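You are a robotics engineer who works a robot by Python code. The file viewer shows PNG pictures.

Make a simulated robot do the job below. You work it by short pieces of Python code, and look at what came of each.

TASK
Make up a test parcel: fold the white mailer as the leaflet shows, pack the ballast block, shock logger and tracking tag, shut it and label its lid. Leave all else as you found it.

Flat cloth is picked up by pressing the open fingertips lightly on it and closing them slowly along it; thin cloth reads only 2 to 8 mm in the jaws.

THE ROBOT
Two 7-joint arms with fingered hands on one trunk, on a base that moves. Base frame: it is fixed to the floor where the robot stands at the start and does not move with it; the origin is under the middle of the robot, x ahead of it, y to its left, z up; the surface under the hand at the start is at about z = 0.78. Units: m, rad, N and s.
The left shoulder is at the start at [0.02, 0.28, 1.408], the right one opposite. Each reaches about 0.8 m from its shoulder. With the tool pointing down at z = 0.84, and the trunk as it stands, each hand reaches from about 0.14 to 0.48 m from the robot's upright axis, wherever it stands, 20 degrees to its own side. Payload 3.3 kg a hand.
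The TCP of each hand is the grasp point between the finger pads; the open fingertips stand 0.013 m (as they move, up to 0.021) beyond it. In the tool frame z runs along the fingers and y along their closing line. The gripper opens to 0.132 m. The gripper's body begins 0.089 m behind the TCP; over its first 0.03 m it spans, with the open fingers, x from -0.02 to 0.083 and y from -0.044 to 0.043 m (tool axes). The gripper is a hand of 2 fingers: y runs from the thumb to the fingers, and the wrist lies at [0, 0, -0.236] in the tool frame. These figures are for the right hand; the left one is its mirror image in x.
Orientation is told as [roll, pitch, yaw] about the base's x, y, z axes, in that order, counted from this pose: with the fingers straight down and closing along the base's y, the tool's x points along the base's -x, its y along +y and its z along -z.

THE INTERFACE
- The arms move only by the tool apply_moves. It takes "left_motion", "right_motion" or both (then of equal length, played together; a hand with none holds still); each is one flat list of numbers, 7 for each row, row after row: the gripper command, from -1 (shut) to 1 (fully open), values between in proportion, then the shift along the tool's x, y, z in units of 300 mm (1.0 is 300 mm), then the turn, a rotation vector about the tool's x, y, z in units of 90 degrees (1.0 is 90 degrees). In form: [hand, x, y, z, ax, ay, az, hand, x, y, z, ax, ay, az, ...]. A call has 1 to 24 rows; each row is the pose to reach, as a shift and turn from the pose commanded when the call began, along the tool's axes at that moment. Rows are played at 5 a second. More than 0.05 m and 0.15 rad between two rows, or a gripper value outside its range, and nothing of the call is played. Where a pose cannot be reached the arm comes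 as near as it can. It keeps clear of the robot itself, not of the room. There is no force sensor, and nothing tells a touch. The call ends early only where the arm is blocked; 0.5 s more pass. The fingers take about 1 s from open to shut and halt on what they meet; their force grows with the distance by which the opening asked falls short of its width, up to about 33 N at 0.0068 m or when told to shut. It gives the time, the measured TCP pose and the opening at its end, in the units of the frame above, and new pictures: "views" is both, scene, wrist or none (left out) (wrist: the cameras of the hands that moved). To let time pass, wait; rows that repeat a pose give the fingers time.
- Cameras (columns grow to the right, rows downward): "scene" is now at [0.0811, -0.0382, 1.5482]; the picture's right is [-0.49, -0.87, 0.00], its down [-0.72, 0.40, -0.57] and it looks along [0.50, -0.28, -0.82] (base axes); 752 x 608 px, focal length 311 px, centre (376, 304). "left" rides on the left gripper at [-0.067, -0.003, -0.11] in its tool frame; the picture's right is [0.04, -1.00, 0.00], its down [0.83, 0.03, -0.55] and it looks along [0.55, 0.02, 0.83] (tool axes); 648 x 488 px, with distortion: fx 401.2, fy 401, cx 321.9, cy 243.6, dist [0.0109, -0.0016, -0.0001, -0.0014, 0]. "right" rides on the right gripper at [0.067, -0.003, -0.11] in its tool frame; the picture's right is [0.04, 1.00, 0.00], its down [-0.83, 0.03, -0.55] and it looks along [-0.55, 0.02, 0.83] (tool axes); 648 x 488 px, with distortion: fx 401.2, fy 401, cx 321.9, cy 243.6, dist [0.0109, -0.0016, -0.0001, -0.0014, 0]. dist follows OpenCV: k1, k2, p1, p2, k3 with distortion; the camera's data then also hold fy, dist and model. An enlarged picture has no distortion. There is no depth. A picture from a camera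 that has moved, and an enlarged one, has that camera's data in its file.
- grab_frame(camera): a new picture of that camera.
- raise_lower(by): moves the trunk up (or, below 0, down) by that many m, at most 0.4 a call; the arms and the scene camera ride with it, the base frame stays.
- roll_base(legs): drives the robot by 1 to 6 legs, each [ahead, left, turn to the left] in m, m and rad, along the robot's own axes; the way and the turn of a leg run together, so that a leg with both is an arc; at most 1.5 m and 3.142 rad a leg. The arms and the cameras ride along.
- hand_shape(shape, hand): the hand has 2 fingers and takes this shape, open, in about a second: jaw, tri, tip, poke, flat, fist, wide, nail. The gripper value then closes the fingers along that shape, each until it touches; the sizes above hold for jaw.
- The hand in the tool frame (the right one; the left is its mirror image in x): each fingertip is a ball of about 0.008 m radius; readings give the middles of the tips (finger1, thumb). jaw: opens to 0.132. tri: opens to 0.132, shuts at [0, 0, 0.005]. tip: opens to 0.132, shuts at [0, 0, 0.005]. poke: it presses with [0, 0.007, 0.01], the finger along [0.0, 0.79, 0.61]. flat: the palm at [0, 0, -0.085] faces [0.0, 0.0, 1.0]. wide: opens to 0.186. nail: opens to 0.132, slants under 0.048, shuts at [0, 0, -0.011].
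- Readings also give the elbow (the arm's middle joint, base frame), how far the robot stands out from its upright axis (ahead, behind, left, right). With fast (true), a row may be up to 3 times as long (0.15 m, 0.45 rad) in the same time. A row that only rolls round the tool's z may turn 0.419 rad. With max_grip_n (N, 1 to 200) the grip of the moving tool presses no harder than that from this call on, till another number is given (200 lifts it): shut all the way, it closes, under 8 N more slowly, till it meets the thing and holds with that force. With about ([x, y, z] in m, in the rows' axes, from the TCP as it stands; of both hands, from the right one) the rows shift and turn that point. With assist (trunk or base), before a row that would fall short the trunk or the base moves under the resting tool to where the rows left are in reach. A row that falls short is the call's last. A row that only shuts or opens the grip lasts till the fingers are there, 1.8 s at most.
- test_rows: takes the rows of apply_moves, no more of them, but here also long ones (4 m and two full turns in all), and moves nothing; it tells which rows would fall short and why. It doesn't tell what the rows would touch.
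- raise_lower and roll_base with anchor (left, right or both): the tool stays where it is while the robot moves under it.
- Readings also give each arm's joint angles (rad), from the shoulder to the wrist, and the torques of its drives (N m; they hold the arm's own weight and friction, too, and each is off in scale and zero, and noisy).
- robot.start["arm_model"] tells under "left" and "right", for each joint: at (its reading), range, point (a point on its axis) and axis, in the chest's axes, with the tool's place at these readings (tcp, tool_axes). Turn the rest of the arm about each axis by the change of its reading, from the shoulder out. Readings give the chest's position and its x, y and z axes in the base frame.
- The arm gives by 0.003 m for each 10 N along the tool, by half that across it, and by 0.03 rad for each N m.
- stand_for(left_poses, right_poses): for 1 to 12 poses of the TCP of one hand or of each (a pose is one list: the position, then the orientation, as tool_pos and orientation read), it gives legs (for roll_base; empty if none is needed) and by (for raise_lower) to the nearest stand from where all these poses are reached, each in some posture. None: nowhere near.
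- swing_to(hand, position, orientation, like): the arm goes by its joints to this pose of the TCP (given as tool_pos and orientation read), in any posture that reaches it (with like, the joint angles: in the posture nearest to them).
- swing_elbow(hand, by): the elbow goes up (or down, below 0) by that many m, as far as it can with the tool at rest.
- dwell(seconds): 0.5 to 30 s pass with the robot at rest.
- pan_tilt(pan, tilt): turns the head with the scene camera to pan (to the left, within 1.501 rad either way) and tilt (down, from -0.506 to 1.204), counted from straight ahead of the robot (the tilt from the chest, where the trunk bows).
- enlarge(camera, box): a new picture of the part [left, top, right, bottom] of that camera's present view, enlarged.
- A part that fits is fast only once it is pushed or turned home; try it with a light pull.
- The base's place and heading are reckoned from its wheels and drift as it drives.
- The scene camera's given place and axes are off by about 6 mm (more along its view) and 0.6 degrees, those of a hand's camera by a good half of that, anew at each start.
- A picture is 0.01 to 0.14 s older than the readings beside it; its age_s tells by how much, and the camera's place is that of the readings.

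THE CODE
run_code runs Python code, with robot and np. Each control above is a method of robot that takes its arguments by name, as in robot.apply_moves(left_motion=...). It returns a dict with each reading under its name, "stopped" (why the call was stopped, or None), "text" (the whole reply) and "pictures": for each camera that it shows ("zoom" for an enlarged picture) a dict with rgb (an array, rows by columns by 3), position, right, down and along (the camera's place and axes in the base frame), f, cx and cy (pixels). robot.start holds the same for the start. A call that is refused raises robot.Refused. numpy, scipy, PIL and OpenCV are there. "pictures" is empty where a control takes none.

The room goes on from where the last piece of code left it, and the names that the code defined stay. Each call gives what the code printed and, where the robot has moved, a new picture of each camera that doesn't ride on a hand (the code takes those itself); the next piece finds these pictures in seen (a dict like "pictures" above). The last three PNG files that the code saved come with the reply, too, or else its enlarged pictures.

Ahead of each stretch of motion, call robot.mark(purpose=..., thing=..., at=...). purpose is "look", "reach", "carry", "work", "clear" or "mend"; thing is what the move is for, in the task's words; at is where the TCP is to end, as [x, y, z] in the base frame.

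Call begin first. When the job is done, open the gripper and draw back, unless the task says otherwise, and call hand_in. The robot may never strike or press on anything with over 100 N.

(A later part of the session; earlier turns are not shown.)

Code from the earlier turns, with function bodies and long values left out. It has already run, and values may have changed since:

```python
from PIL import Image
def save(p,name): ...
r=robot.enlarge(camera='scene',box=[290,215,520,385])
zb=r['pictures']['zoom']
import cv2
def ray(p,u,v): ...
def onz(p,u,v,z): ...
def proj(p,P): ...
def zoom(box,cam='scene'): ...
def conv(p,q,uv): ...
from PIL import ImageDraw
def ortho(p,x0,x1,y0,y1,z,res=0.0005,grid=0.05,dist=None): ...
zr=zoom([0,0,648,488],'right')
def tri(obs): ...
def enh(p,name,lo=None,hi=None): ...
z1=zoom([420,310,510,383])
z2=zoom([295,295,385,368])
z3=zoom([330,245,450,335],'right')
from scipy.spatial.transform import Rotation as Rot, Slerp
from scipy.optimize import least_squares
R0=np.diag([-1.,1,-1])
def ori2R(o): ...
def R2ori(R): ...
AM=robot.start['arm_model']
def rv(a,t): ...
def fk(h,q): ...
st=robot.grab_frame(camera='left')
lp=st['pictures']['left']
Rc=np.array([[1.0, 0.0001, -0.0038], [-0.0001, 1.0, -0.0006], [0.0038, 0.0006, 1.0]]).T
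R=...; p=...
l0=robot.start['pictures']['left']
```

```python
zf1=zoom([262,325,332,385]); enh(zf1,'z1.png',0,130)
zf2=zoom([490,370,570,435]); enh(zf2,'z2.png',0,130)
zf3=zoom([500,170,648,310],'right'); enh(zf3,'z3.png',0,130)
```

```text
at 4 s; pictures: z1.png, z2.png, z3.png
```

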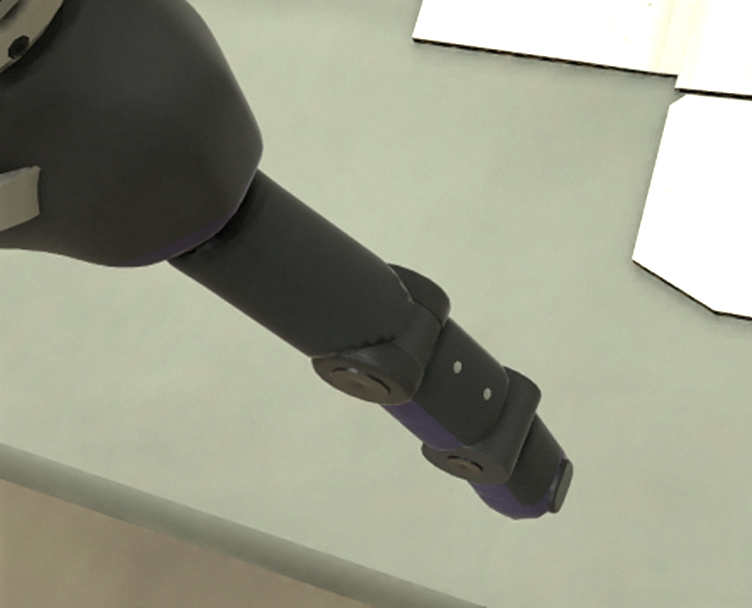

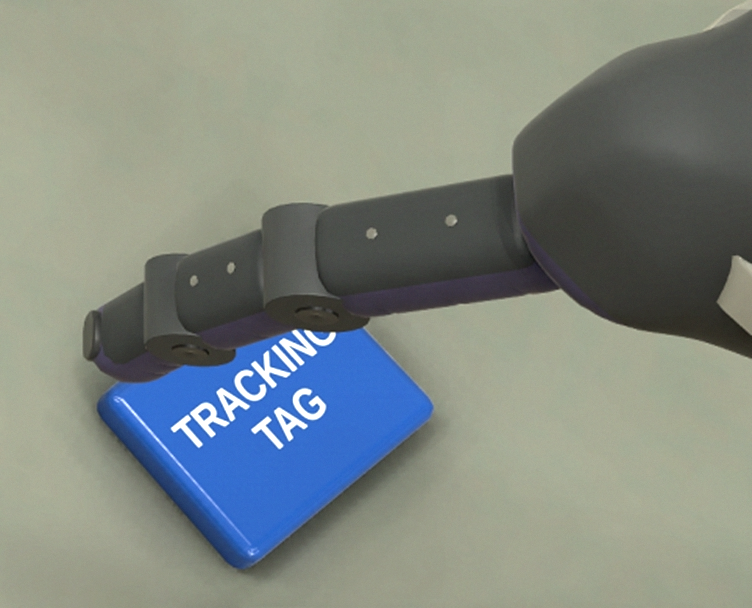

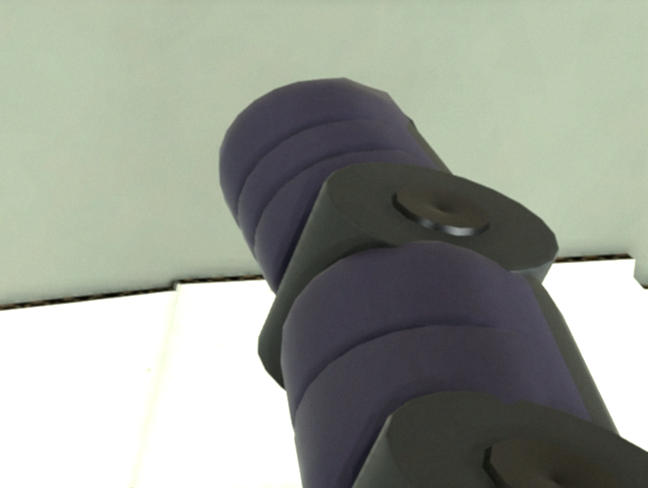

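```python
def onx(p,u,v,x):
    d=ray(p,u,v); o=np.array(p['position']); return o+d*(x-o[0])/d[0]
print(onx(l0,355,405,0.089),onx(l0,355,463,0.07), onx(l0,355,487,0.07))
print(tri([(l0,257,415),(lp,636,412)]))
RNG={h:np.array(AM[h]['range']) for h in AM}
def ik(h,P,R,q0,chest,w=0.003):
    # chest: position (upright, aligned)
    def f(q):
        p,Rq,_,_=fk(h,q)
        return np.r_[p+chest-P,0.2*Rot.from_matrix(Rq@R.T).as_rotvec(),w*(q-q0)]
    s=least_squares(f,np.clip(q0,RNG[h][:,0]+0.03,RNG[h][:,1]-0.03),bounds=(RNG[h][:,0]+0.02,RNG[h][:,1]-0.02))
    e=f(s.x); return s.x,np.linalg.norm(e[:3]),np.linalg.norm(e[3:6])/0.2
def toolR(zdir,ydir):
    z=np.array(zdir,float); z/=np.linalg.norm(z); y=np.array(ydir,float); y-=z*(y@z); y/=np.linalg.norm(y)
    return np.stack([np.cross(y,z),y,z],1)
def bestik(h,P,R,chest):
    out=[]
    for q0 in ([0.5,0.2,0,1.5,0,-1.7,0],[1.2,0.7,-1.6,1.5,-1.1,-0.4,0],[0.8,0.5,-0.8,1.4,-0.6,-1.2,0]):
        for j7 in(-1.6,1.6):
            q=np.array(q0,float); q[6]=j7
            out.append(ik(h,np.array(P),R,q,chest,0.001))
    out.sort(key=lambda o:o[1]+0.2*o[2]); return out[0]
s_=np.sin;c_=np.cos;rad=np.radians
for zc in(1.28,1.23,1.18):
  print('chest',zc)
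  for d in(0.42,):
    ch=np.array([0,0,zc])
    for name,h,P,R in [('hold','left',[d,0.05,0.785],toolR([0.2,-0.35,-1],[1,0,0])),
        ('front','right',[d-0.14,-0.05,0.79],toolR([0.27,0,-1],[1,0,0])),
        ('backear','right',[d+0.14,-0.19,0.79],toolR([0,0.27,-1],[0,1,0])),
        ('backear2','right',[d+0.14,-0.19,0.79],toolR([0.27,0.27,-1],[0,1,0])),
        ('back','right',[d+0.14,-0.10,0.80],toolR([0,0.9,-1],[0,1,0])),
        ('side','right',[d,-0.28,0.79],toolR([0,0.4,-1],[0,1,0])),
        ('sideL','left',[d,0.28,0.79],toolR([0,-0.4,-1],[0,1,0])),
        ('lid','right',[d+0.12,-0.05,0.95],toolR([0,1,-0.7],[1,0,0])),
        ]:
        q,e,er=bestik(h,P,R,ch); print(name,d,q.round(2),round(e,4),round(er,3))
```

```text
[ 0.089  -0.0005  0.9037] [0.07   0.0023 0.9455] [0.07   0.0036 0.9646]
(array([0.1296, 0.0785, 0.9373]), [np.float64(0.000540644606984038), np.float64(0.0005406446069840464)])
chest 1.28
hold 0.42 [ 0.93  0.21 -1.36  1.16 -0.92 -0.46  2.21] 0.0 0.0
front 0.42 [ 0.18  0.07 -0.92  1.73 -0.44 -1.63  1.36] 0.0 0.0
backear 0.42 [ 1.   -0.08  0.26  0.2   0.   -1.11 -1.65] 0.0209 0.104
backear2 0.42 [ 0.85 -0.03  0.09  0.43 -0.34 -1.   -1.34] 0.0 0.0
back 0.42 [ 1.11  0.02 -2.35  0.2  -0.    0.89  1.24] 0.0303 0.15
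side 0.42 [ 0.49 -0.12  0.57  1.19 -0.08 -1.73 -1.94] 0.0 0.0
sideL 0.42 [ 0.49 -0.13  0.58  1.2  -0.1  -1.73  1.23] 0.0 0.0
lid 0.42 [ 1.14 -0.21  0.98  0.34  0.17 -1.49 -0.41] 0.0001 0.0
chest 1.23
hold 0.42 [ 1.02  0.25 -1.34  1.32 -1.07 -0.47  2.39] 0.0 0.0
front 0.42 [ 0.12 -0.   -0.81  1.88 -0.45 -1.81  1.24] 0.0 0.0
backear 0.42 [ 1.09 -0.07  0.26  0.2  -0.   -1.24 -1.62] 0.0103 0.055
backear2 0.42 [ 0.77 -0.05  0.15  0.78 -0.48 -1.27 -1.22] 0.0 0.0
back 0.42 [ 1.19  0.02 -2.37  0.2  -0.    1.01  1.29] 0.018 0.096
side 0.42 [ 0.5  -0.14  0.51  1.37  0.02 -1.91 -1.97] 0.0 0.0
sideL 0.42 [ 0.5  -0.14  0.51  1.37 -0.   -1.91  1.19] 0.0 0.0
lid 0.42 [ 1.11 -0.23  1.01  0.51 -0.61 -1.65  0.33] 0.0 0.0
chest 1.18
hold 0.42 [ 1.13  0.27 -1.34  1.45 -1.21 -0.43  2.57] 0.0 0.0
front 0.42 [ 1.46 -0.13 -1.89  1.92 -1.45 -0.44 -2.63] 0.0 0.0
backear 0.42 [ 1.18 -0.07  0.26  0.21 -0.   -1.37 -1.6 ] 0.0027 0.015
backear2 0.42 [ 0.76 -0.13  0.24  1.   -0.39 -1.5  -1.34] 0.0 0.0
back 0.42 [ 1.27  0.03 -2.38  0.2  -0.    1.12  1.35] 0.0086 0.048
side 0.42 [ 1.37  0.78 -1.67  1.35 -1.09  0.23  0.59] 0.0 0.0
sideL 0.42 [ 1.36  0.78 -1.66  1.36 -1.1   0.23 -2.55] 0.0 0.0
lid 0.42 [ 1.19 -0.36  0.76  0.73  0.58 -1.83 -0.58] 0.0 0.0
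at 4 s; pictures: none, as the robot has not moved
```

```python
camT={'right':dict(position=np.array([0.067,-0.003,-0.11]),right=np.array([0.04,1,0]),down=np.array([-0.83,0.03,-0.55]),along=np.array([-0.55,0.02,0.83]))}
Rr=ori2R([0,0.002,0]); Pr=np.array([0.3242,-0.2486,0.9669])
def totool(p,P,R):
    q=dict(p); q['position']=R.T@(np.array(p['position'])-P)
    for k in('right','down','along'): q[k]=R.T@np.array(p[k])
    return q
zrt=totool(zr,Pr,Rr); print({k:v for k,v in zrt.items() if k!='rgb'})
for uv in[(598,229),(624,305),(57,205),(30,277)]: print(uv,onx(zrt,*uv,0.012))
for uv in[(556,216),(91,199)]: print(uv,onx(zrt,*uv,0.0))
# blank frame from ortho pixels
def o2w(c,r): return np.array([0.95-r*0.0005,0.40-c*0.0005])
cs=np.array([o2w(416,915),o2w(918,850),o2w(874,521),o2w(373,588)])
C0=cs.mean(0); ex=(cs[2]+cs[3]-cs[0]-cs[1]); ey=(cs[0]+cs[3]-cs[1]-cs[2]); print(C0,np.degrees(np.arctan2(ex[1],ex[0])),np.degrees(np.arctan2(-ey[0],ey[1])),np.linalg.norm(ex)/2,np.linalg.norm(ey)/2)
def ortho_f(p,C,th,X0,X1,Y0,Y1,z,res=0.0005,grid=0.05):
    xs=np.arange(X1,X0,-res); ys=np.arange(Y1,Y0,-res)
    X,Y=np.meshgrid(xs,ys,indexing='ij')
    P=np.stack([C[0]+X*np.cos(th)-Y*np.sin(th),C[1]+X*np.sin(th)+Y*np.cos(th),np.full_like(X,z)],-1)
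    uv=proj(p,P).astype(np.float32)
    im=Image.fromarray(cv2.remap(np.ascontiguousarray(p['rgb']),uv[...,0],uv[...,1],cv2.INTER_CUBIC)); d=ImageDraw.Draw(im)
    for x in np.arange(np.ceil(X0/grid)*grid,X1,grid):
        r_=(X1-x)/res; d.line([(0,r_),(12,r_)],fill=(255,255,0)); d.text((14,r_-5),'%.2f'%x,fill=(255,255,0))
    for y in np.arange(np.ceil(Y0/grid)*grid,Y1,grid):
        c=(Y1-y)/res; d.line([(c,0),(c,12)],fill=(255,255,0)); d.text((c-10,14),'%.2f'%y,fill=(255,255,0))
    return im
im=ortho_f(zb,C0,rad(7.4),-0.2,0.4,-0.325,0.325,0.783)
a=np.asarray(im).astype(float); Image.fromarray(np.clip((a-60)*2.0,0,255).astype(np.uint8)).save('o.png')
zw=zoom([190,200,590,490]); ortho(zw,0.25,1.1,-0.45,0.6,0.78,res=0.001).save('o2.png')
```

```text
{'position': array([ 0.0671, -0.0026, -0.1092]), 'right': array([0.0406, 0.9992, 0.0002]), 'down': array([-0.8323,  0.0338, -0.5534]), 'along': array([-0.5529,  0.0223,  0.8329]), 'f': 402.2, 'cx': 320.8, 'cy': 243.2, 'age_s': 0.092}
(598, 229) [ 0.012   0.0764 -0.0143]
(624, 305) [ 0.012   0.0636 -0.0458]
(57, 205) [ 0.012  -0.0727 -0.0117]
(30, 277) [ 0.012  -0.0615 -0.0427]
(556, 216) [0.     0.0832 0.0144]
(91, 199) [ 0.     -0.0791  0.0146]
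[0.5907 0.0774] 7.554592400819684 7.497335325279469 0.16543597704248011 0.2529121636062608
at 4 s; pictures: o.png, o2.png
```

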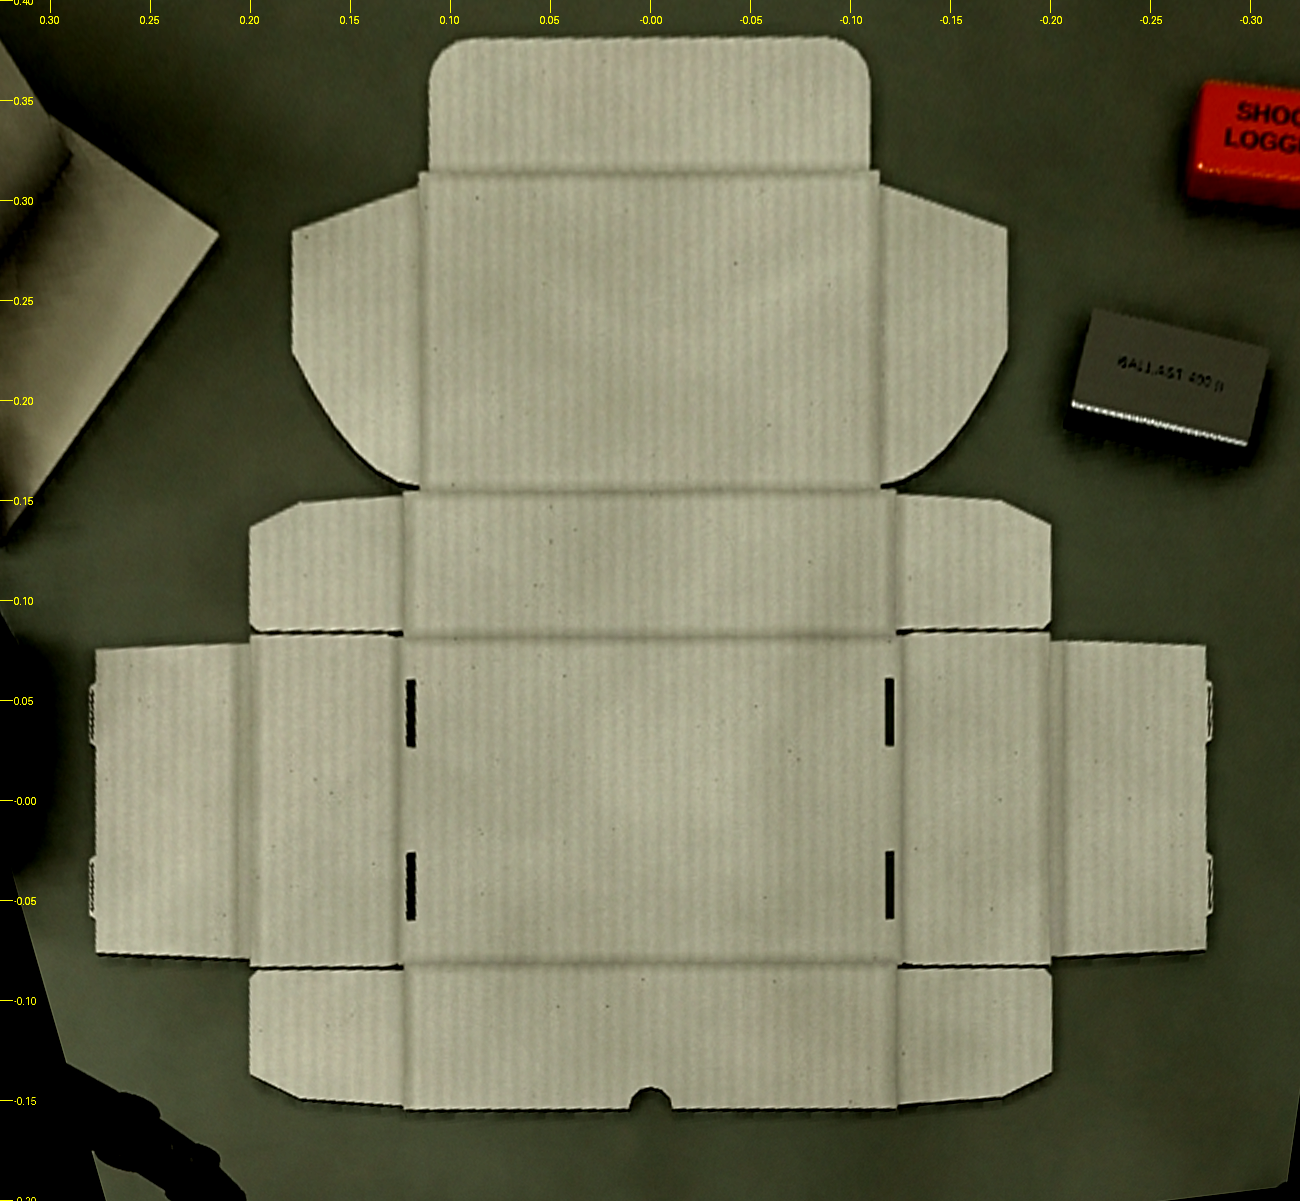

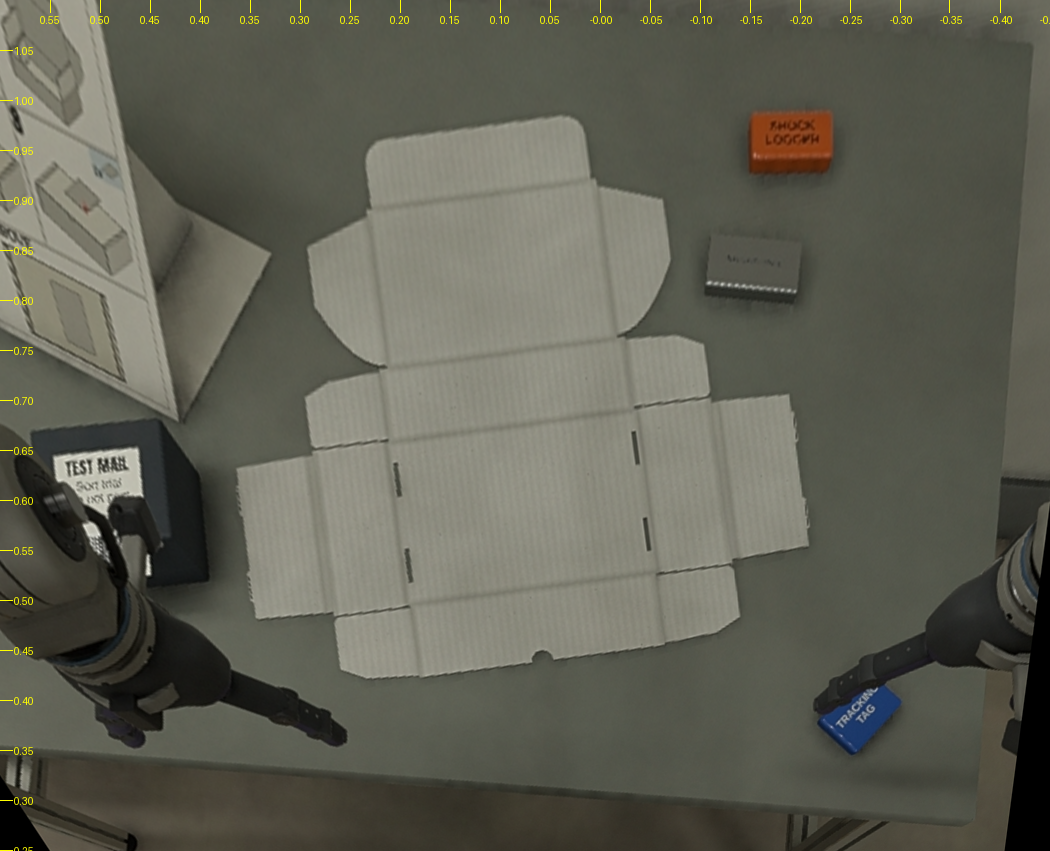

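```python
def ikm(h,P,R,chest,n=10,seed=0):
    rng=np.random.default_rng(seed); out=[]
    lo,hi=RNG[h][:,0],RNG[h][:,1]
    for q0 in ([0.5,0.2,0,1.5,0,-1.7,0],[1.2,0.7,-1.6,1.5,-1.1,-0.4,0],[0.8,0.5,-0.8,1.4,-0.6,-1.2,0],[0.3,0.5,0,1.5,0.5,0,0]):
        for j7 in(-1.6,1.6):
            q=np.array(q0,float); q[6]=j7
            def f(q):
                p,Rq,_,_=fk(h,q)
                pen=np.maximum(0,lo+0.3-q)+np.maximum(0,q-hi+0.3)
                return np.r_[p+chest-P,0.2*Rot.from_matrix(Rq@R.T).as_rotvec(),0.003*pen]
            s=least_squares(f,q,bounds=(lo,hi),max_nfev=60)
            e=f(s.x); m=np.minimum(s.x-lo,hi-s.x)
            out.append((np.linalg.norm(e[:6]),m.min(),int(m.argmin())+1,s.x))
    ok=[o for o in out if o[0]<0.001]
    return max(ok,key=lambda o:o[1]) if ok else min(out,key=lambda o:o[0])
d=0.32
def up(az,el): return np.array([c_(rad(el))*c_(rad(az)),c_(rad(el))*s_(rad(az)),-s_(rad(el))])
tests=[('L1','left',[d+0.15,0.02,0.795],toolR(up(12,70),[-0.2,1,0])),
 ('L2','left',[d-0.07,0.02,0.79],toolR(up(0,90),[0,1,0])),
 ('Lhold','left',[d-0.02,0.06,0.795],toolR(up(-70,55),[1,0,0])),
 ('Rback0','right',[d+0.2,-0.135,0.88],toolR(up(55,5),[0,0,1])),
 ('Rback90','right',[d+0.02,-0.135,0.89],toolR(up(85,5),[-1,0,0])),
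 ('Rback90b','right',[d+0.05,-0.135,0.89],toolR(up(90,35),[-1,0,0])),
 ('Rfront0','right',[d-0.14,-0.11,0.80],toolR(up(90,30),[0,0,1])),
 ('Rfront90','right',[d-0.06,-0.10,0.84],toolR(up(90,40),[1,0,0])),
 ('Rside0','right',[d-0.07,-0.25,0.76],toolR(up(90,45),[1,0,0])),
 ('Rroll','right',[d,-0.10,0.83],toolR(up(90,90),[0,1,0])),
 ('Rroll2','right',[d,-0.10,0.93],toolR(up(90,70),[0,1,0])),
 ('Rdust','right',[d+0.08,-0.14,0.96],toolR(up(90,40),[1,0,0])),
]
for zc in(1.26,1.22,1.18):
    print(zc)
    for n,h,P,R in tests:
        e,m,j,q=ikm(h,np.array(P),R,np.array([0,0,zc])); print('  ',n,round(e,4),round(m,2),'j',j,q.round(2))
```

```text
1.26
   L1 0.0 0.16 j 2 [ 0.92 -0.24 -1.07  0.68 -0.86 -1.08 -2.72]
   L2 0.0 0.21 j 2 [ 1.29 -0.19 -1.98  1.51 -1.2  -0.25 -1.44]
   Lhold 0.0 0.65 j 4 [ 0.66  0.6  -1.33  1.86 -0.7  -0.57  2.27]
   Rback0 0.0 0.95 j 4 [ 0.67  0.55 -1.38  0.99  0.27  0.63  0.98]
   Rback90 0.0 1.08 j 6 [ 0.64  0.83 -1.4   1.35 -0.18  0.93 -0.97]
   Rback90b 0.0 0.84 j 3 [ 1.16  0.85 -1.72  1.59 -0.48  0.46 -0.8 ]
   Rfront0 0.0 0.69 j 4 [ 0.04  0.85 -0.84  1.82 -0.71  0.14  0.2 ]
   Rfront90 0.0 0.61 j 5 [ 0.44  0.82 -0.98  1.9  -0.86 -0.05  2.12]
   Rside0 0.0 0.93 j 3 [ 0.73  1.06 -1.64  1.58 -0.47  0.36  1.93]
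   Rroll 0.0 0.3 j 5 [ 1.46  0.1  -1.97  1.63 -1.17 -0.14  1.53]
   Rroll2 0.0 0.3 j 5 [ 1.47  0.52 -1.62  2.   -1.17 -0.08  1.44]
   Rdust 0.0 0.35 j 5 [ 1.03  0.78 -1.07  1.57 -1.12  0.31  2.27]
1.22
   L1 0.0 0.18 j 2 [ 0.9  -0.22 -0.87  0.83 -1.   -1.29 -2.71]
   L2 0.0 0.21 j 2 [ 1.44 -0.2  -1.98  1.64 -1.19 -0.16 -1.31]
   Lhold 0.0 0.53 j 4 [ 0.71  0.61 -1.25  1.99 -0.89 -0.61  2.44]
   Rback0 0.0 1.07 j 2 [ 0.71  0.66 -1.37  1.21  0.21  0.51  0.98]
   Rback90 0.0 0.99 j 4 [ 0.69  0.93 -1.41  1.52 -0.15  0.85 -0.88]
   Rback90b 0.0 0.82 j 4 [ 1.19  0.9  -1.61  1.7  -0.59  0.44 -0.75]
   Rfront0 0.0 0.53 j 4 [-0.08  0.84 -0.59  1.98 -0.87  0.06  0.27]
   Rfront90 0.0 0.48 j 4 [ 0.51  0.87 -0.96  2.04 -0.9  -0.06  2.27]
   Rside0 0.0 0.78 j 4 [ 0.73  1.16 -1.52  1.74 -0.57  0.32  1.97]
   Rroll 0.0 0.3 j 5 [ 1.59  0.1  -1.98  1.74 -1.17 -0.05  1.62]
   Rroll2 0.0 0.3 j 5 [ 1.61  0.53 -1.63  2.06 -1.17  0.02  1.53]
   Rdust 0.0 0.3 j 5 [ 1.11  0.8  -1.04  1.64 -1.17  0.33  2.37]
1.18
   L1 0.0 0.16 j 2 [ 0.66 -0.24 -0.72  1.19 -0.15 -1.64  2.66]
   L2 0.0 0.21 j 2 [ 1.57 -0.2  -1.95  1.75 -1.19 -0.06 -1.21]
   Lhold 0.0 0.36 j 7 [ 0.76  0.59 -1.16  2.1  -1.1  -0.61  2.64]
   Rback0 0.0 1.13 j 4 [ 0.77  0.75 -1.37  1.39  0.18  0.4   1.01]
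   Rback90 0.0 0.84 j 4 [ 0.66  1.   -1.27  1.67 -0.25  0.78 -0.85]
   Rback90b 0.0 0.6 j 5 [ 1.06  0.92 -1.24  1.76 -0.87  0.38 -0.76]
   Rfront0 0.0 0.36 j 4 [-0.03  0.94 -0.63  2.15 -0.82  0.04  0.44]
   Rfront90 0.0 0.36 j 4 [ 0.47  0.84 -0.74  2.15 -1.1  -0.07  2.41]
   Rside0 0.0 0.64 j 4 [ 0.72  1.24 -1.39  1.87 -0.67  0.29  2.04]
   Rroll 0.0 0.3 j 5 [ 1.72  0.11 -1.97  1.82 -1.17  0.05  1.69]
   Rroll2 0.0 0.3 j 5 [ 1.74  0.53 -1.63  2.09 -1.17  0.14  1.6 ]
   Rdust 0.0 0.36 j 5 [ 1.28  0.85 -1.17  1.71 -1.11  0.41  2.5 ]
at 4 s; pictures: none, as the robot has not moved
```

```python
robot.mark(purpose="reach", thing="white mailer", at=[0.37,0.357,0.98])
r=robot.roll_base(legs=[[0.043,0.114,-0.08]]); print(r['stopped'],r['robot x, y, heading'])
r=robot.raise_lower(by=-0.17,anchor='both'); print(r['stopped'])
r=robot.pan_tilt(pan=0.0,tilt=1.1); print(r['text'])
```

```text
None [0.0452, 0.1121, -0.083]
None
time: 7.9
left_tool_pos: [0.3674, 0.3537, 0.9793]
left_orientation: [0.001, 0.001, -0.082]
left_width: 0.132
left_shape: jaw
left_fingertips: [[0.0002, 0.0746, 0.0048], [-0.0001, -0.0759, 0.0049]]
left_joint angles: [1.438, 0.707, -1.932, 2.021, -1.204, -0.286, -1.862]
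left_joint torques: [11.06, -0.4, 4.16, 1.24, 0.1, 0.02, 0.03]
left_elbow: [0.3361, 0.5382, 1.3598]
right_tool_pos: [0.3493, -0.1629, 0.9676]
right_orientation: [0.001, 0.001, -0.083]
right_width: 0.132
right_shape: jaw
right_fingertips: [[-0.0001, 0.0737, 0.0048], [0.0002, -0.0743, 0.0046]]
right_joint angles: [0.068, -0.019, -0.087, 1.946, -0.03, -2.012, -1.457]
right_joint torques: [4.95, -0.62, -0.35, 6.83, -0.03, -0.02, -0.06]
right_elbow: [0.092, -0.1677, 1.1174]
trunk travel left (down, up): [-0.685, 0.076]
robot x, y, heading: [0.0451, 0.1118, -0.083]
stands out: [0.391, 0.3, 0.518, 0.332]
chest position: [0.0506, 0.1105, 1.4036]
chest axes: [[0.9967, -0.0812, -0.0038], [0.0812, 0.9967, -0.0006], [0.0039, 0.0003, 1.0]]
head pan, tilt: [0.002, 1.098]
at 8 s; pictures: scene
```

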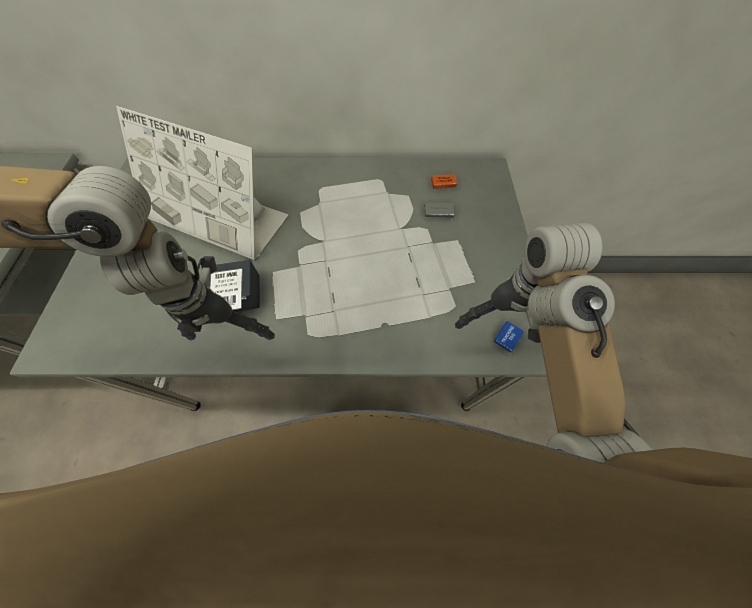

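```python
r_hi=r
zb2=zoom([265,170,490,352]); save(zb2,'z1.png')
zfl=zoom([170,295,290,360]); 
zfr=zoom([440,290,530,360]); 
Image.fromarray(np.vstack([zfl['rgb'],zfr['rgb']])).save('z2.png')
zr2=zoom([0,0,648,488],'right'); zl2=zoom([0,0,648,488],'left')
Image.fromarray(np.hstack([zl2['rgb'],zr2['rgb']])).save('z3.png')
def tips(r,h):
    return np.array(r[h+'_tool_pos'])+np.array(r[h+'_fingertips'])@ori2R(r[h+'_orientation']).T
print(proj(zfl,tips(r,'left')),proj(zfr,tips(r,'right')))
print(proj(zl2,tips(r,'left')),proj(zr2,tips(r,'right')))
```

```text
[[176.8609 341.9853]
 [666.9018 342.9511]] [[198.7702 304.0294]
 [819.941  307.6596]]
[[100.2657 223.3197]
 [556.3268 205.6457]] [[546.5116 229.2883]
 [ 95.2494 211.239 ]]
at 8 s; pictures: z1.png, z2.png, z3.png
```

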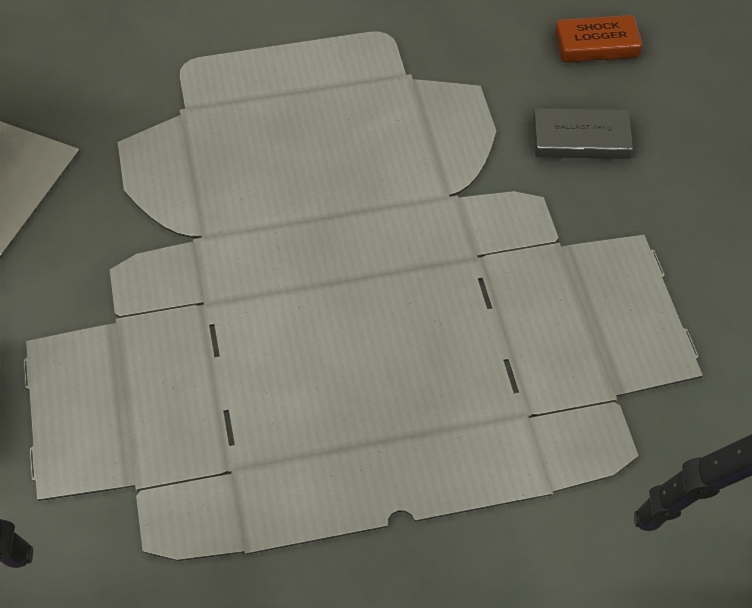

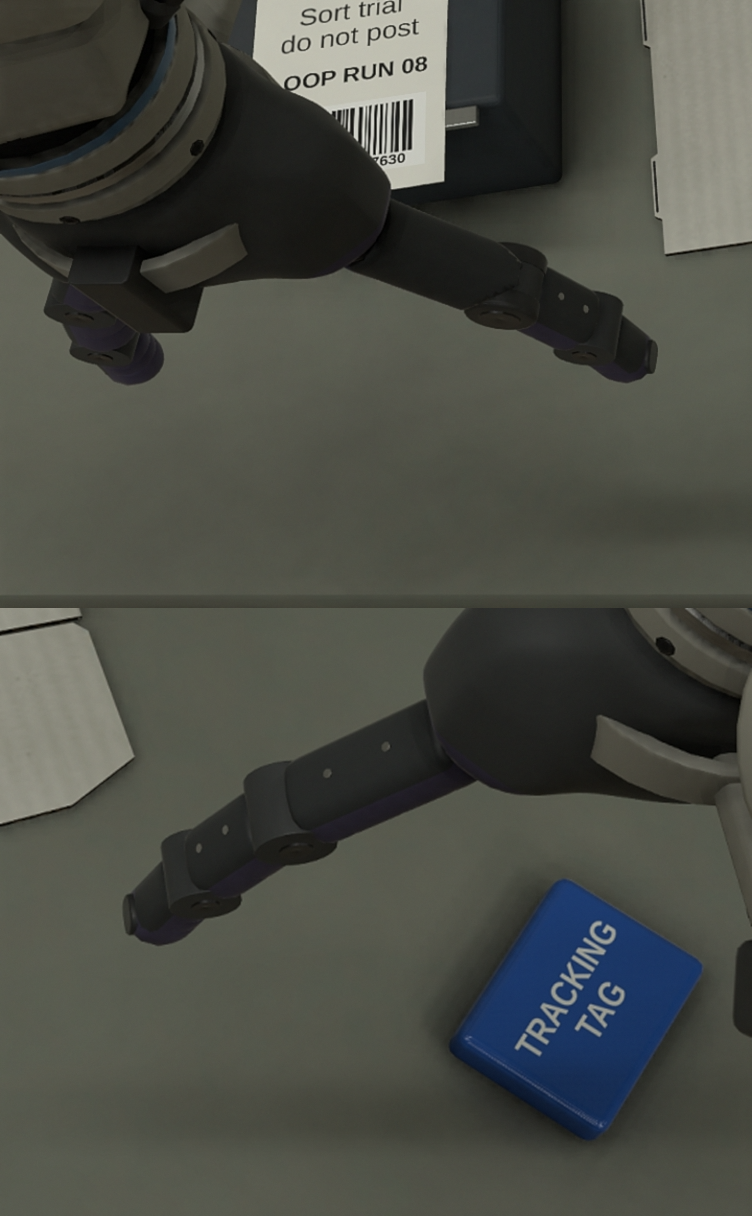

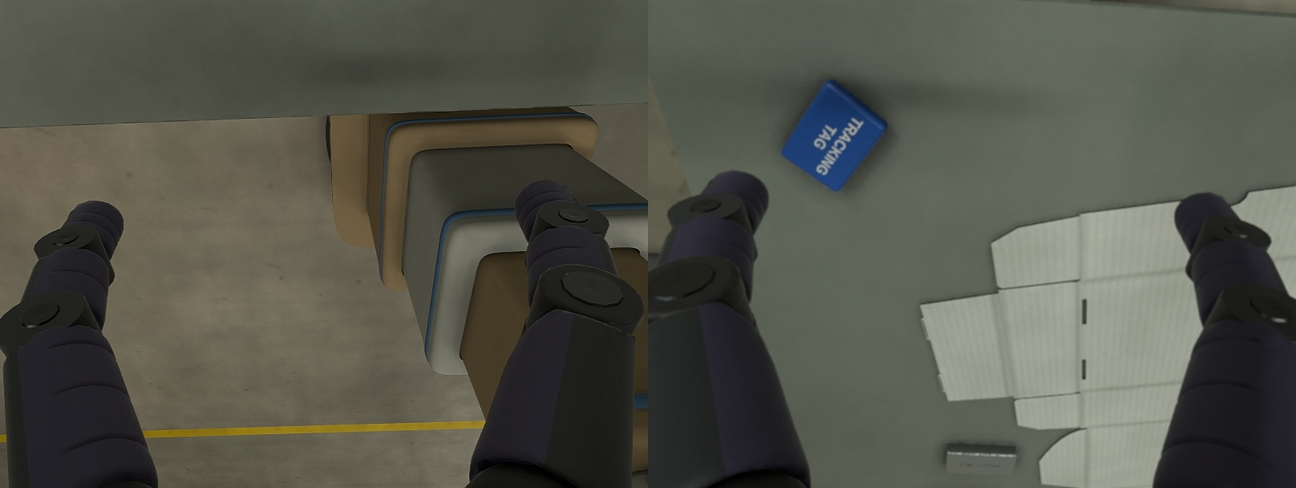

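```python
def Rz(t): return rv([0,0,1],t)
class Fr:
    def __init__(s,o,th): s.o=np.array(o,float); s.th=th; s.R=Rz(th)
    def p(s,P): return s.o+np.asarray(P,float)@s.R.T
    def r(s,R): return s.R@R
    def inv(s,P): return (np.asarray(P,float)-s.o)@s.R
RB=Fr([0.0451,0.1118,0],-0.083)
cmd={}
G={'left':1.0,'right':1.0}
last={}
def upd(r):
    global last
    if 'left_tool_pos' in r: last=r
    return r
def meas(h,r=None):
    r=r or last
    return np.array(r[h+'_tool_pos']),ori2R(r[h+'_orientation'])
def sync(h): cmd[h]=meas(h)
def extra(r):
    return [l for l in r['text'].split('\n') if not any(l.startswith(k) for k in('left_','right_','time','trunk travel','robot x','stands out','chest ','head pan'))]
def swing(h,P,R,like=None):
    kw=dict(hand=h,position=[float(x) for x in P],orientation=[float(x) for x in R2ori(R)])
    if like is not None: kw['like']=[float(x) for x in like]
    r=upd(robot.swing_to(**kw)); cmd[h]=(np.array(P,float),np.array(R)); print('swing',r['stopped'],extra(r),r[h+'_joint angles']); return r
P=RB.p([0.40,-0.30,1.09]); R=RB.r(toolR(up(55,10),[0,0,1]))
robot.mark(purpose="reach", thing="white mailer's back wall", at=list(P-[0,0,0.17]))
swing('right',P,R,like=[0.6,0.7,-1.4,1.3,0.2,0.5,1.0])
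r=upd(robot.raise_lower(by=-0.165,anchor='left')); print(r['text'])
```

```text
swing None [] [0.155, 1.255, -0.878, 1.667, 0.115, 0.66, 0.913]
time: 14.7
left_tool_pos: [0.3677, 0.3539, 0.9807]
left_orientation: [0.005, -0.003, -0.082]
left_width: 0.132
left_shape: jaw
left_fingertips: [[0.0002, 0.0746, 0.0048], [-0.0001, -0.0759, 0.0049]]
left_joint angles: [1.899, 0.771, -1.737, 2.306, -1.463, 0.197, -1.616]
left_joint torques: [9.63, -2.24, 4.33, -0.87, 0.1, -0.06, -0.04]
left_elbow: [0.3247, 0.5513, 1.3053]
right_tool_pos: [0.4194, -0.2207, 0.9257]
right_orientation: [1.396, -0.001, -0.689]
right_width: 0.1321
right_shape: jaw
right_fingertips: [[-0.0001, 0.0737, 0.0048], [0.0002, -0.074, 0.0059]]
right_joint angles: [-0.024, 1.187, -0.557, 1.679, -0.093, 0.658, 0.812]
right_joint torques: [4.28, 6.65, 2.95, 2.92, 0.75, 0.45, -0.07]
right_elbow: [0.044, -0.4367, 1.1162]
trunk travel left (down, up): [-0.52, 0.241]
robot x, y, heading: [0.0451, 0.1118, -0.083]
stands out: [0.42, 0.3, 0.526, 0.613]
chest position: [0.0527, 0.1087, 1.2367]
chest axes: [[0.9965, -0.0812, -0.0183], [0.0812, 0.9967, 0.0009], [0.0182, -0.0023, 0.9998]]
head pan, tilt: [0.002, 1.098]
at 15 s; pictures: scene
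```

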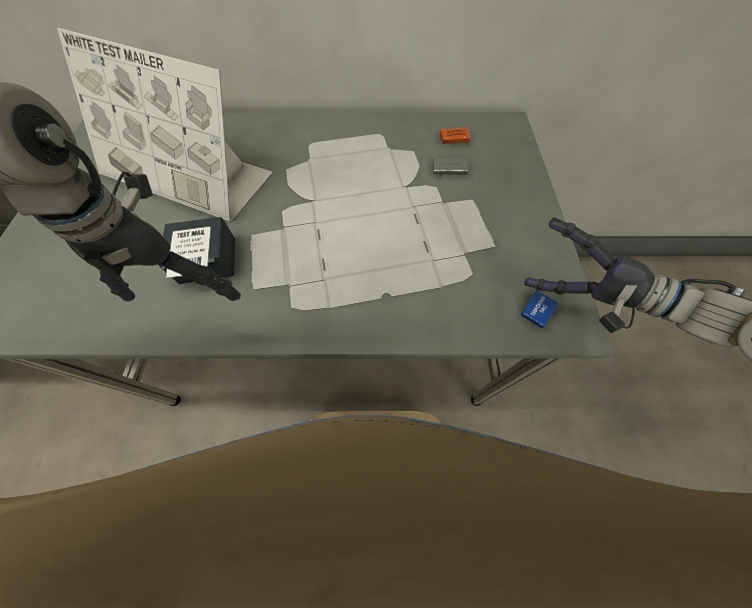

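```python
r_lo=last; sync('left'); sync('right')
zb3=zoom([240,120,505,334])
zfl3=zoom([100,240,250,320]); zfr3=zoom([510,205,630,310]); 
zr3=zoom([0,0,648,488],'right'); zl3=zoom([0,0,648,488],'left')
save(zb3,'z1.png')
Image.fromarray(np.vstack([zfl3['rgb'],zfr3['rgb']])).point(lambda v:min(255,v*2)).save('z2.png')
Image.fromarray(np.hstack([zl3['rgb'],zr3['rgb']])).save('z3.png')
print(proj(zfl3,tips(last,'left')),proj(zfr3,tips(last,'right')))
print(proj(zl3,tips(last,'left')),proj(zr3,tips(last,'right')))
```

```text
[[187.1905 370.368 ]
 [711.5236 372.0566]] [[327.8764 118.1584]
 [167.478  447.4399]]
[[ 94.5096 224.7393]
 [548.34   207.2655]] [[540.8337 230.5845]
 [ 98.4201 211.7067]]
at 15 s; pictures: z1.png, z2.png, z3.png
```

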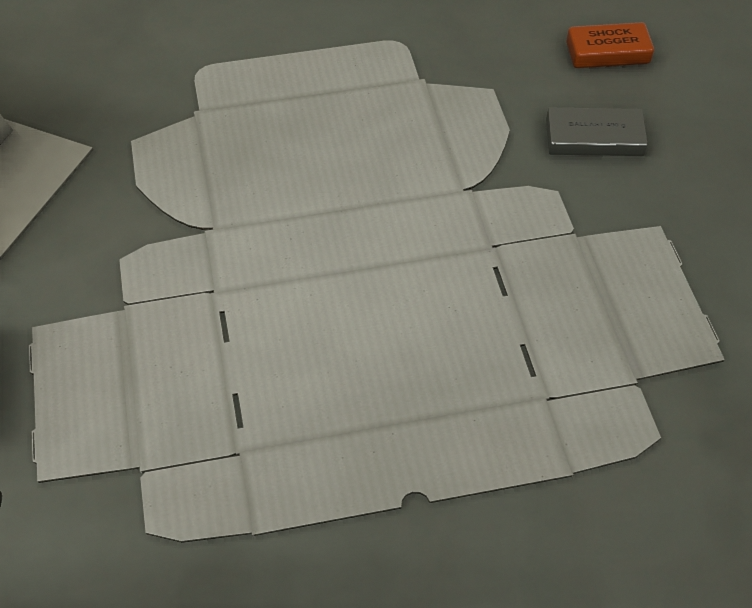

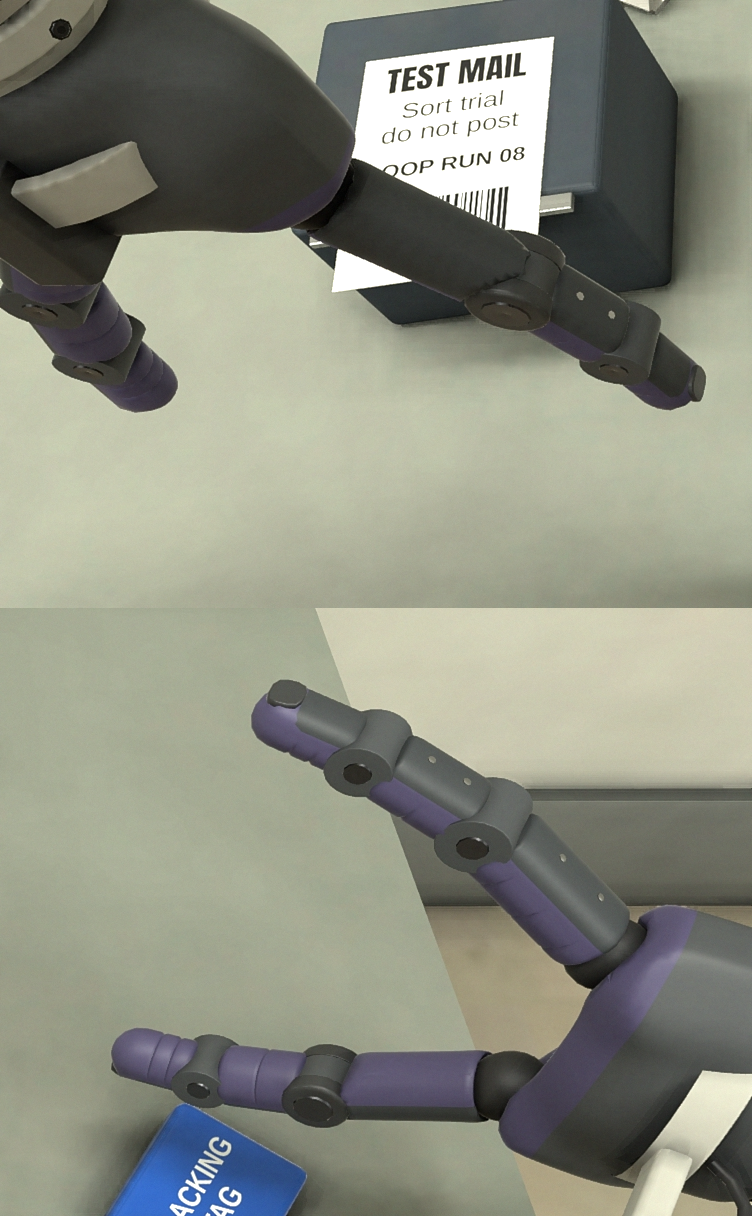

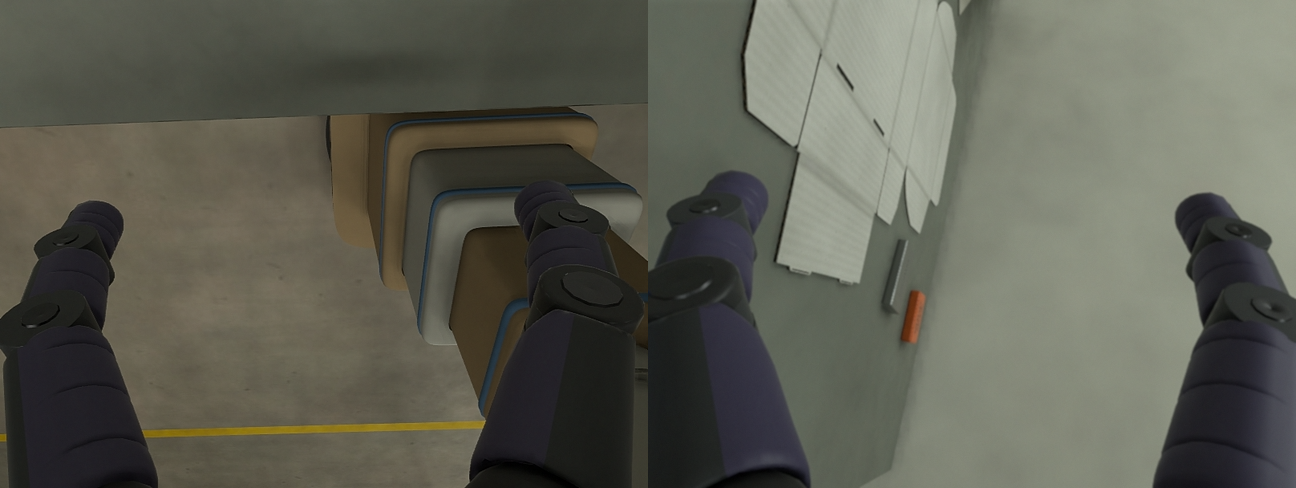

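```python
CAL={'scene':np.zeros(6),'left':np.zeros(6),'right':np.zeros(6)}
def corr(p,c):
    if isinstance(c,str): c=CAL[c]
    A=np.stack([p['right'],p['down'],p['along']],1).astype(float)
    U,_,Vt=np.linalg.svd(A); A=U@Vt
    q=dict(p); q['position']=np.array(p['position'])+A@c[:3]; B=A@Rot.from_rotvec(c[3:]).as_matrix()
    q['right'],q['down'],q['along']=B[:,0],B[:,1],B[:,2]; return q
BP=dict(p1=(0.0755,0.277),p2=(-0.0755,0.277),p3=(0.0755,-0.277),p4=(-0.0755,-0.277),sLF=(0.043,0.1195),sLN=(-0.043,0.1195),sRF=(0.043,-0.1195),sRN=(-0.043,-0.1195),dL=(0.285,0.179),dR=(0.285,-0.179),eL=(-0.137,0.2),eR=(-0.137,-0.2))
OB=[(zb,'scene',0,dict(p1=(75,263),p2=(35,398),p3=(665,318),p4=(682,464),sLF=(233,305.5),sLN=(218,384),sRF=(491.5,330),sRN=(491.5,411.5),dL=(210,120),dR=(549,148),eL=(106,469),eR=(592,521))),
(zr,'right',0,dict(p4=(343,324),p3=(348,415),sRN=(498,339),sRF=(486,392),eR=(423,272))),
(zb2,'scene',1,dict(p1=(26,341),p2=(37,498),p3=(645,235),p4=(702,375),sLF=(214,340),sLN=(229,427),sRF=(485,293),sRN=(511,376),dL=(118,142),dR=(481,86),eL=(142,550),eR=(638,455))),
(zr2,'right',1,dict(p4=(273,304),p3=(299,400),sRN=(436,311),sRF=(436,369),eR=(343,243))),
(zb3,'scene',1,dict(p1=(32,328),p2=(38,481),p3=(661,226),p4=(724,359),sLF=(224,326),sLN=(238,410),sRF=(500,281),sRN=(528,360),dL=(131,141),dR=(493,90),eL=(146,532),eR=(661,437))),
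(zr3,'right',1,dict(p4=(131,262),p3=(212,282),sRN=(197,77),sRF=(231,127),eR=(100,110)))]
FT=[(zfl,'scene',tips(r_hi,'left')[0],(136,357)),(zfl,'scene',tips(r_hi,'left')[1],(625,355)),(zfr,'scene',tips(r_hi,'right')[0],(160,306)),
(zfl3,'scene',tips(r_lo,'left')[0],(143,381)),(zfl3,'scene',tips(r_lo,'left')[1],(671,380)),(zfr3,'scene',tips(r_lo,'right')[0],(281,111)),(zfr3,'scene',tips(r_lo,'right')[1],(138,447))]
for z,rr in((zr2,r_hi),(zr3,r_lo)):
    FT+=[(z,'right',tips(rr,'right')[0],(553,219)),(z,'right',tips(rr,'right')[1],(93,197))]
for z,rr in((zl2,r_hi),(zl3,r_lo)):
    FT+=[(z,'left',tips(rr,'left')[0],(97,226)),(z,'left',tips(rr,'left')[1],(543,207))]
def rres(p,X,uv):
    q=X-p['position']; dep=q@p['along']; return (proj(p,X)-uv)*dep/p['f']
def ba(x,pr=False):
    cal={'scene':x[0:6],'right':x[6:12],'left':x[12:18]}; zt=x[18]; sc=x[19]; poses=[x[20:23],x[23:26]]; per=x[26:].reshape(-1,6)
    out=[x[0:3]/0.006,x[3:6]/0.01,x[6:9]/0.0035,x[9:12]/0.006,x[12:15]/0.0035,x[15:18]/0.006,[(zt-0.783)/0.01,(sc-1)/0.02],per[:,:3].ravel()/0.0005,per[:,3:].ravel()/0.0015]
    for i,(p,c,e,o) in enumerate(OB):
        pc=corr(p,cal[c]+per[i]); F=Fr([poses[e][0],poses[e][1],zt],poses[e][2])
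        rs=np.array([rres(pc,F.p([BP[k][0]*sc,BP[k][1]*sc,0]),uv) for k,uv in o.items()]); out.append(rs.ravel()/0.0007)
        if pr: print(c,e,np.abs(rs).max()*1000)
    for p,c,X,uv in FT:
        rs=rres(corr(p,cal[c]),X,uv); out.append(rs/0.0012)
        if pr: print('tip',c,rs*1000)
    return np.concatenate(out)
x0=np.r_[np.zeros(18),0.783,1,0.59,0.078,0.13,0.59,0.078,0.13,np.zeros(6*len(OB))]
sol=least_squares(ba,x0,x_scale=0.01); x=sol.x; ba(x,True)
sd=np.sqrt(np.diag(np.linalg.inv(sol.jac.T@sol.jac)))
print(x[:18].reshape(3,6)); print(x[18:26],sd[18:26])
CAL.update(scene=x[0:6],right=x[6:12],left=x[12:18])
```

```text
scene 0 0.9104319136499383
right 0 1.0569875832129594
scene 1 0.595478964531224
right 1 1.2693437842311701
scene 1 0.6451581037273936
right 1 0.68603604899217
tip scene [0.0725 0.209 ]
tip scene [ 1.4912 -0.3142]
tip scene [-0.9654 -0.5111]
tip scene [-0.2456  0.5096]
tip scene [ 0.0507 -0.0704]
tip scene [ 0.9544 -0.0334]
tip scene [-1.2363 -1.3002]
tip right [ 1.0303 -0.6035]
tip right [-0.7061 -0.0962]
tip right [-0.9131 -0.1295]
tip right [0.3546 0.14  ]
tip left [ 0.8697 -0.435 ]
tip left [ 1.4723 -0.0816]
tip left [-1.0522  0.0445]
tip left [-1.1216  0.4453]
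[[ 0.0086  0.002   0.0019  0.0054  0.0039  0.0091]
 [-0.0004  0.0037  0.004  -0.0026 -0.0023 -0.0033]
 [ 0.0014 -0.0002 -0.0024  0.0002  0.0006  0.0015]]
[0.7844 0.9995 0.5944 0.0656 0.1206 0.5943 0.0626 0.1177] [0.0011 0.002  0.0013 0.001  0.0021 0.0011 0.0007 0.0017]
at 15 s; pictures: none, as the robot has not moved
```

```python
ZT=0.7815
def Z(box,cam='scene'): return corr(zoom(box,cam),cam)
zl3c=corr(zl3,'left'); g=zl3['rgb'].astype(float).mean(2)
pts=[]
for u in(20,120,220,300,620):
    col=g[90:140,u]; v=90+np.argmin(col); pts.append(onz(zl3c,u,v,ZT-0.002)); print(u,v,pts[-1])
ze=Z([180,300,620,400]); ze1=Z([300,325,420,385]); enh(ze1,'z1.png')
im=ortho_f(corr(zb3,'scene'),RB.o,RB.th,0.2,1.0,-0.5,0.5,ZT,res=0.001)
zw=Z([140,100,620,400]); ortho_f(zw,RB.o,RB.th,0.2,1.0,-0.5,0.5,ZT,res=0.0008).save('o.png')
print(RB.inv(np.array(pts)))
print(RB.inv([0.5943,0.0626,0]),0.1177-RB.th)
```

```text
20 126 [0.3662 0.5899 0.7795]
120 122 [0.3596 0.5105 0.7795]
220 94 [0.3706 0.4274 0.7795]
300 90 [0.366  0.3672 0.7795]
620 103 [0.3268 0.127  0.7795]
[[0.2804 0.503  0.7795]
 [0.2804 0.4234 0.7795]
 [0.2982 0.3415 0.7795]
 [0.2986 0.2811 0.7795]
 [0.2794 0.0385 0.7795]]
[ 0.5514 -0.0035  0.    ] 0.2007
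at 15 s; pictures: z1.png, o.png
```

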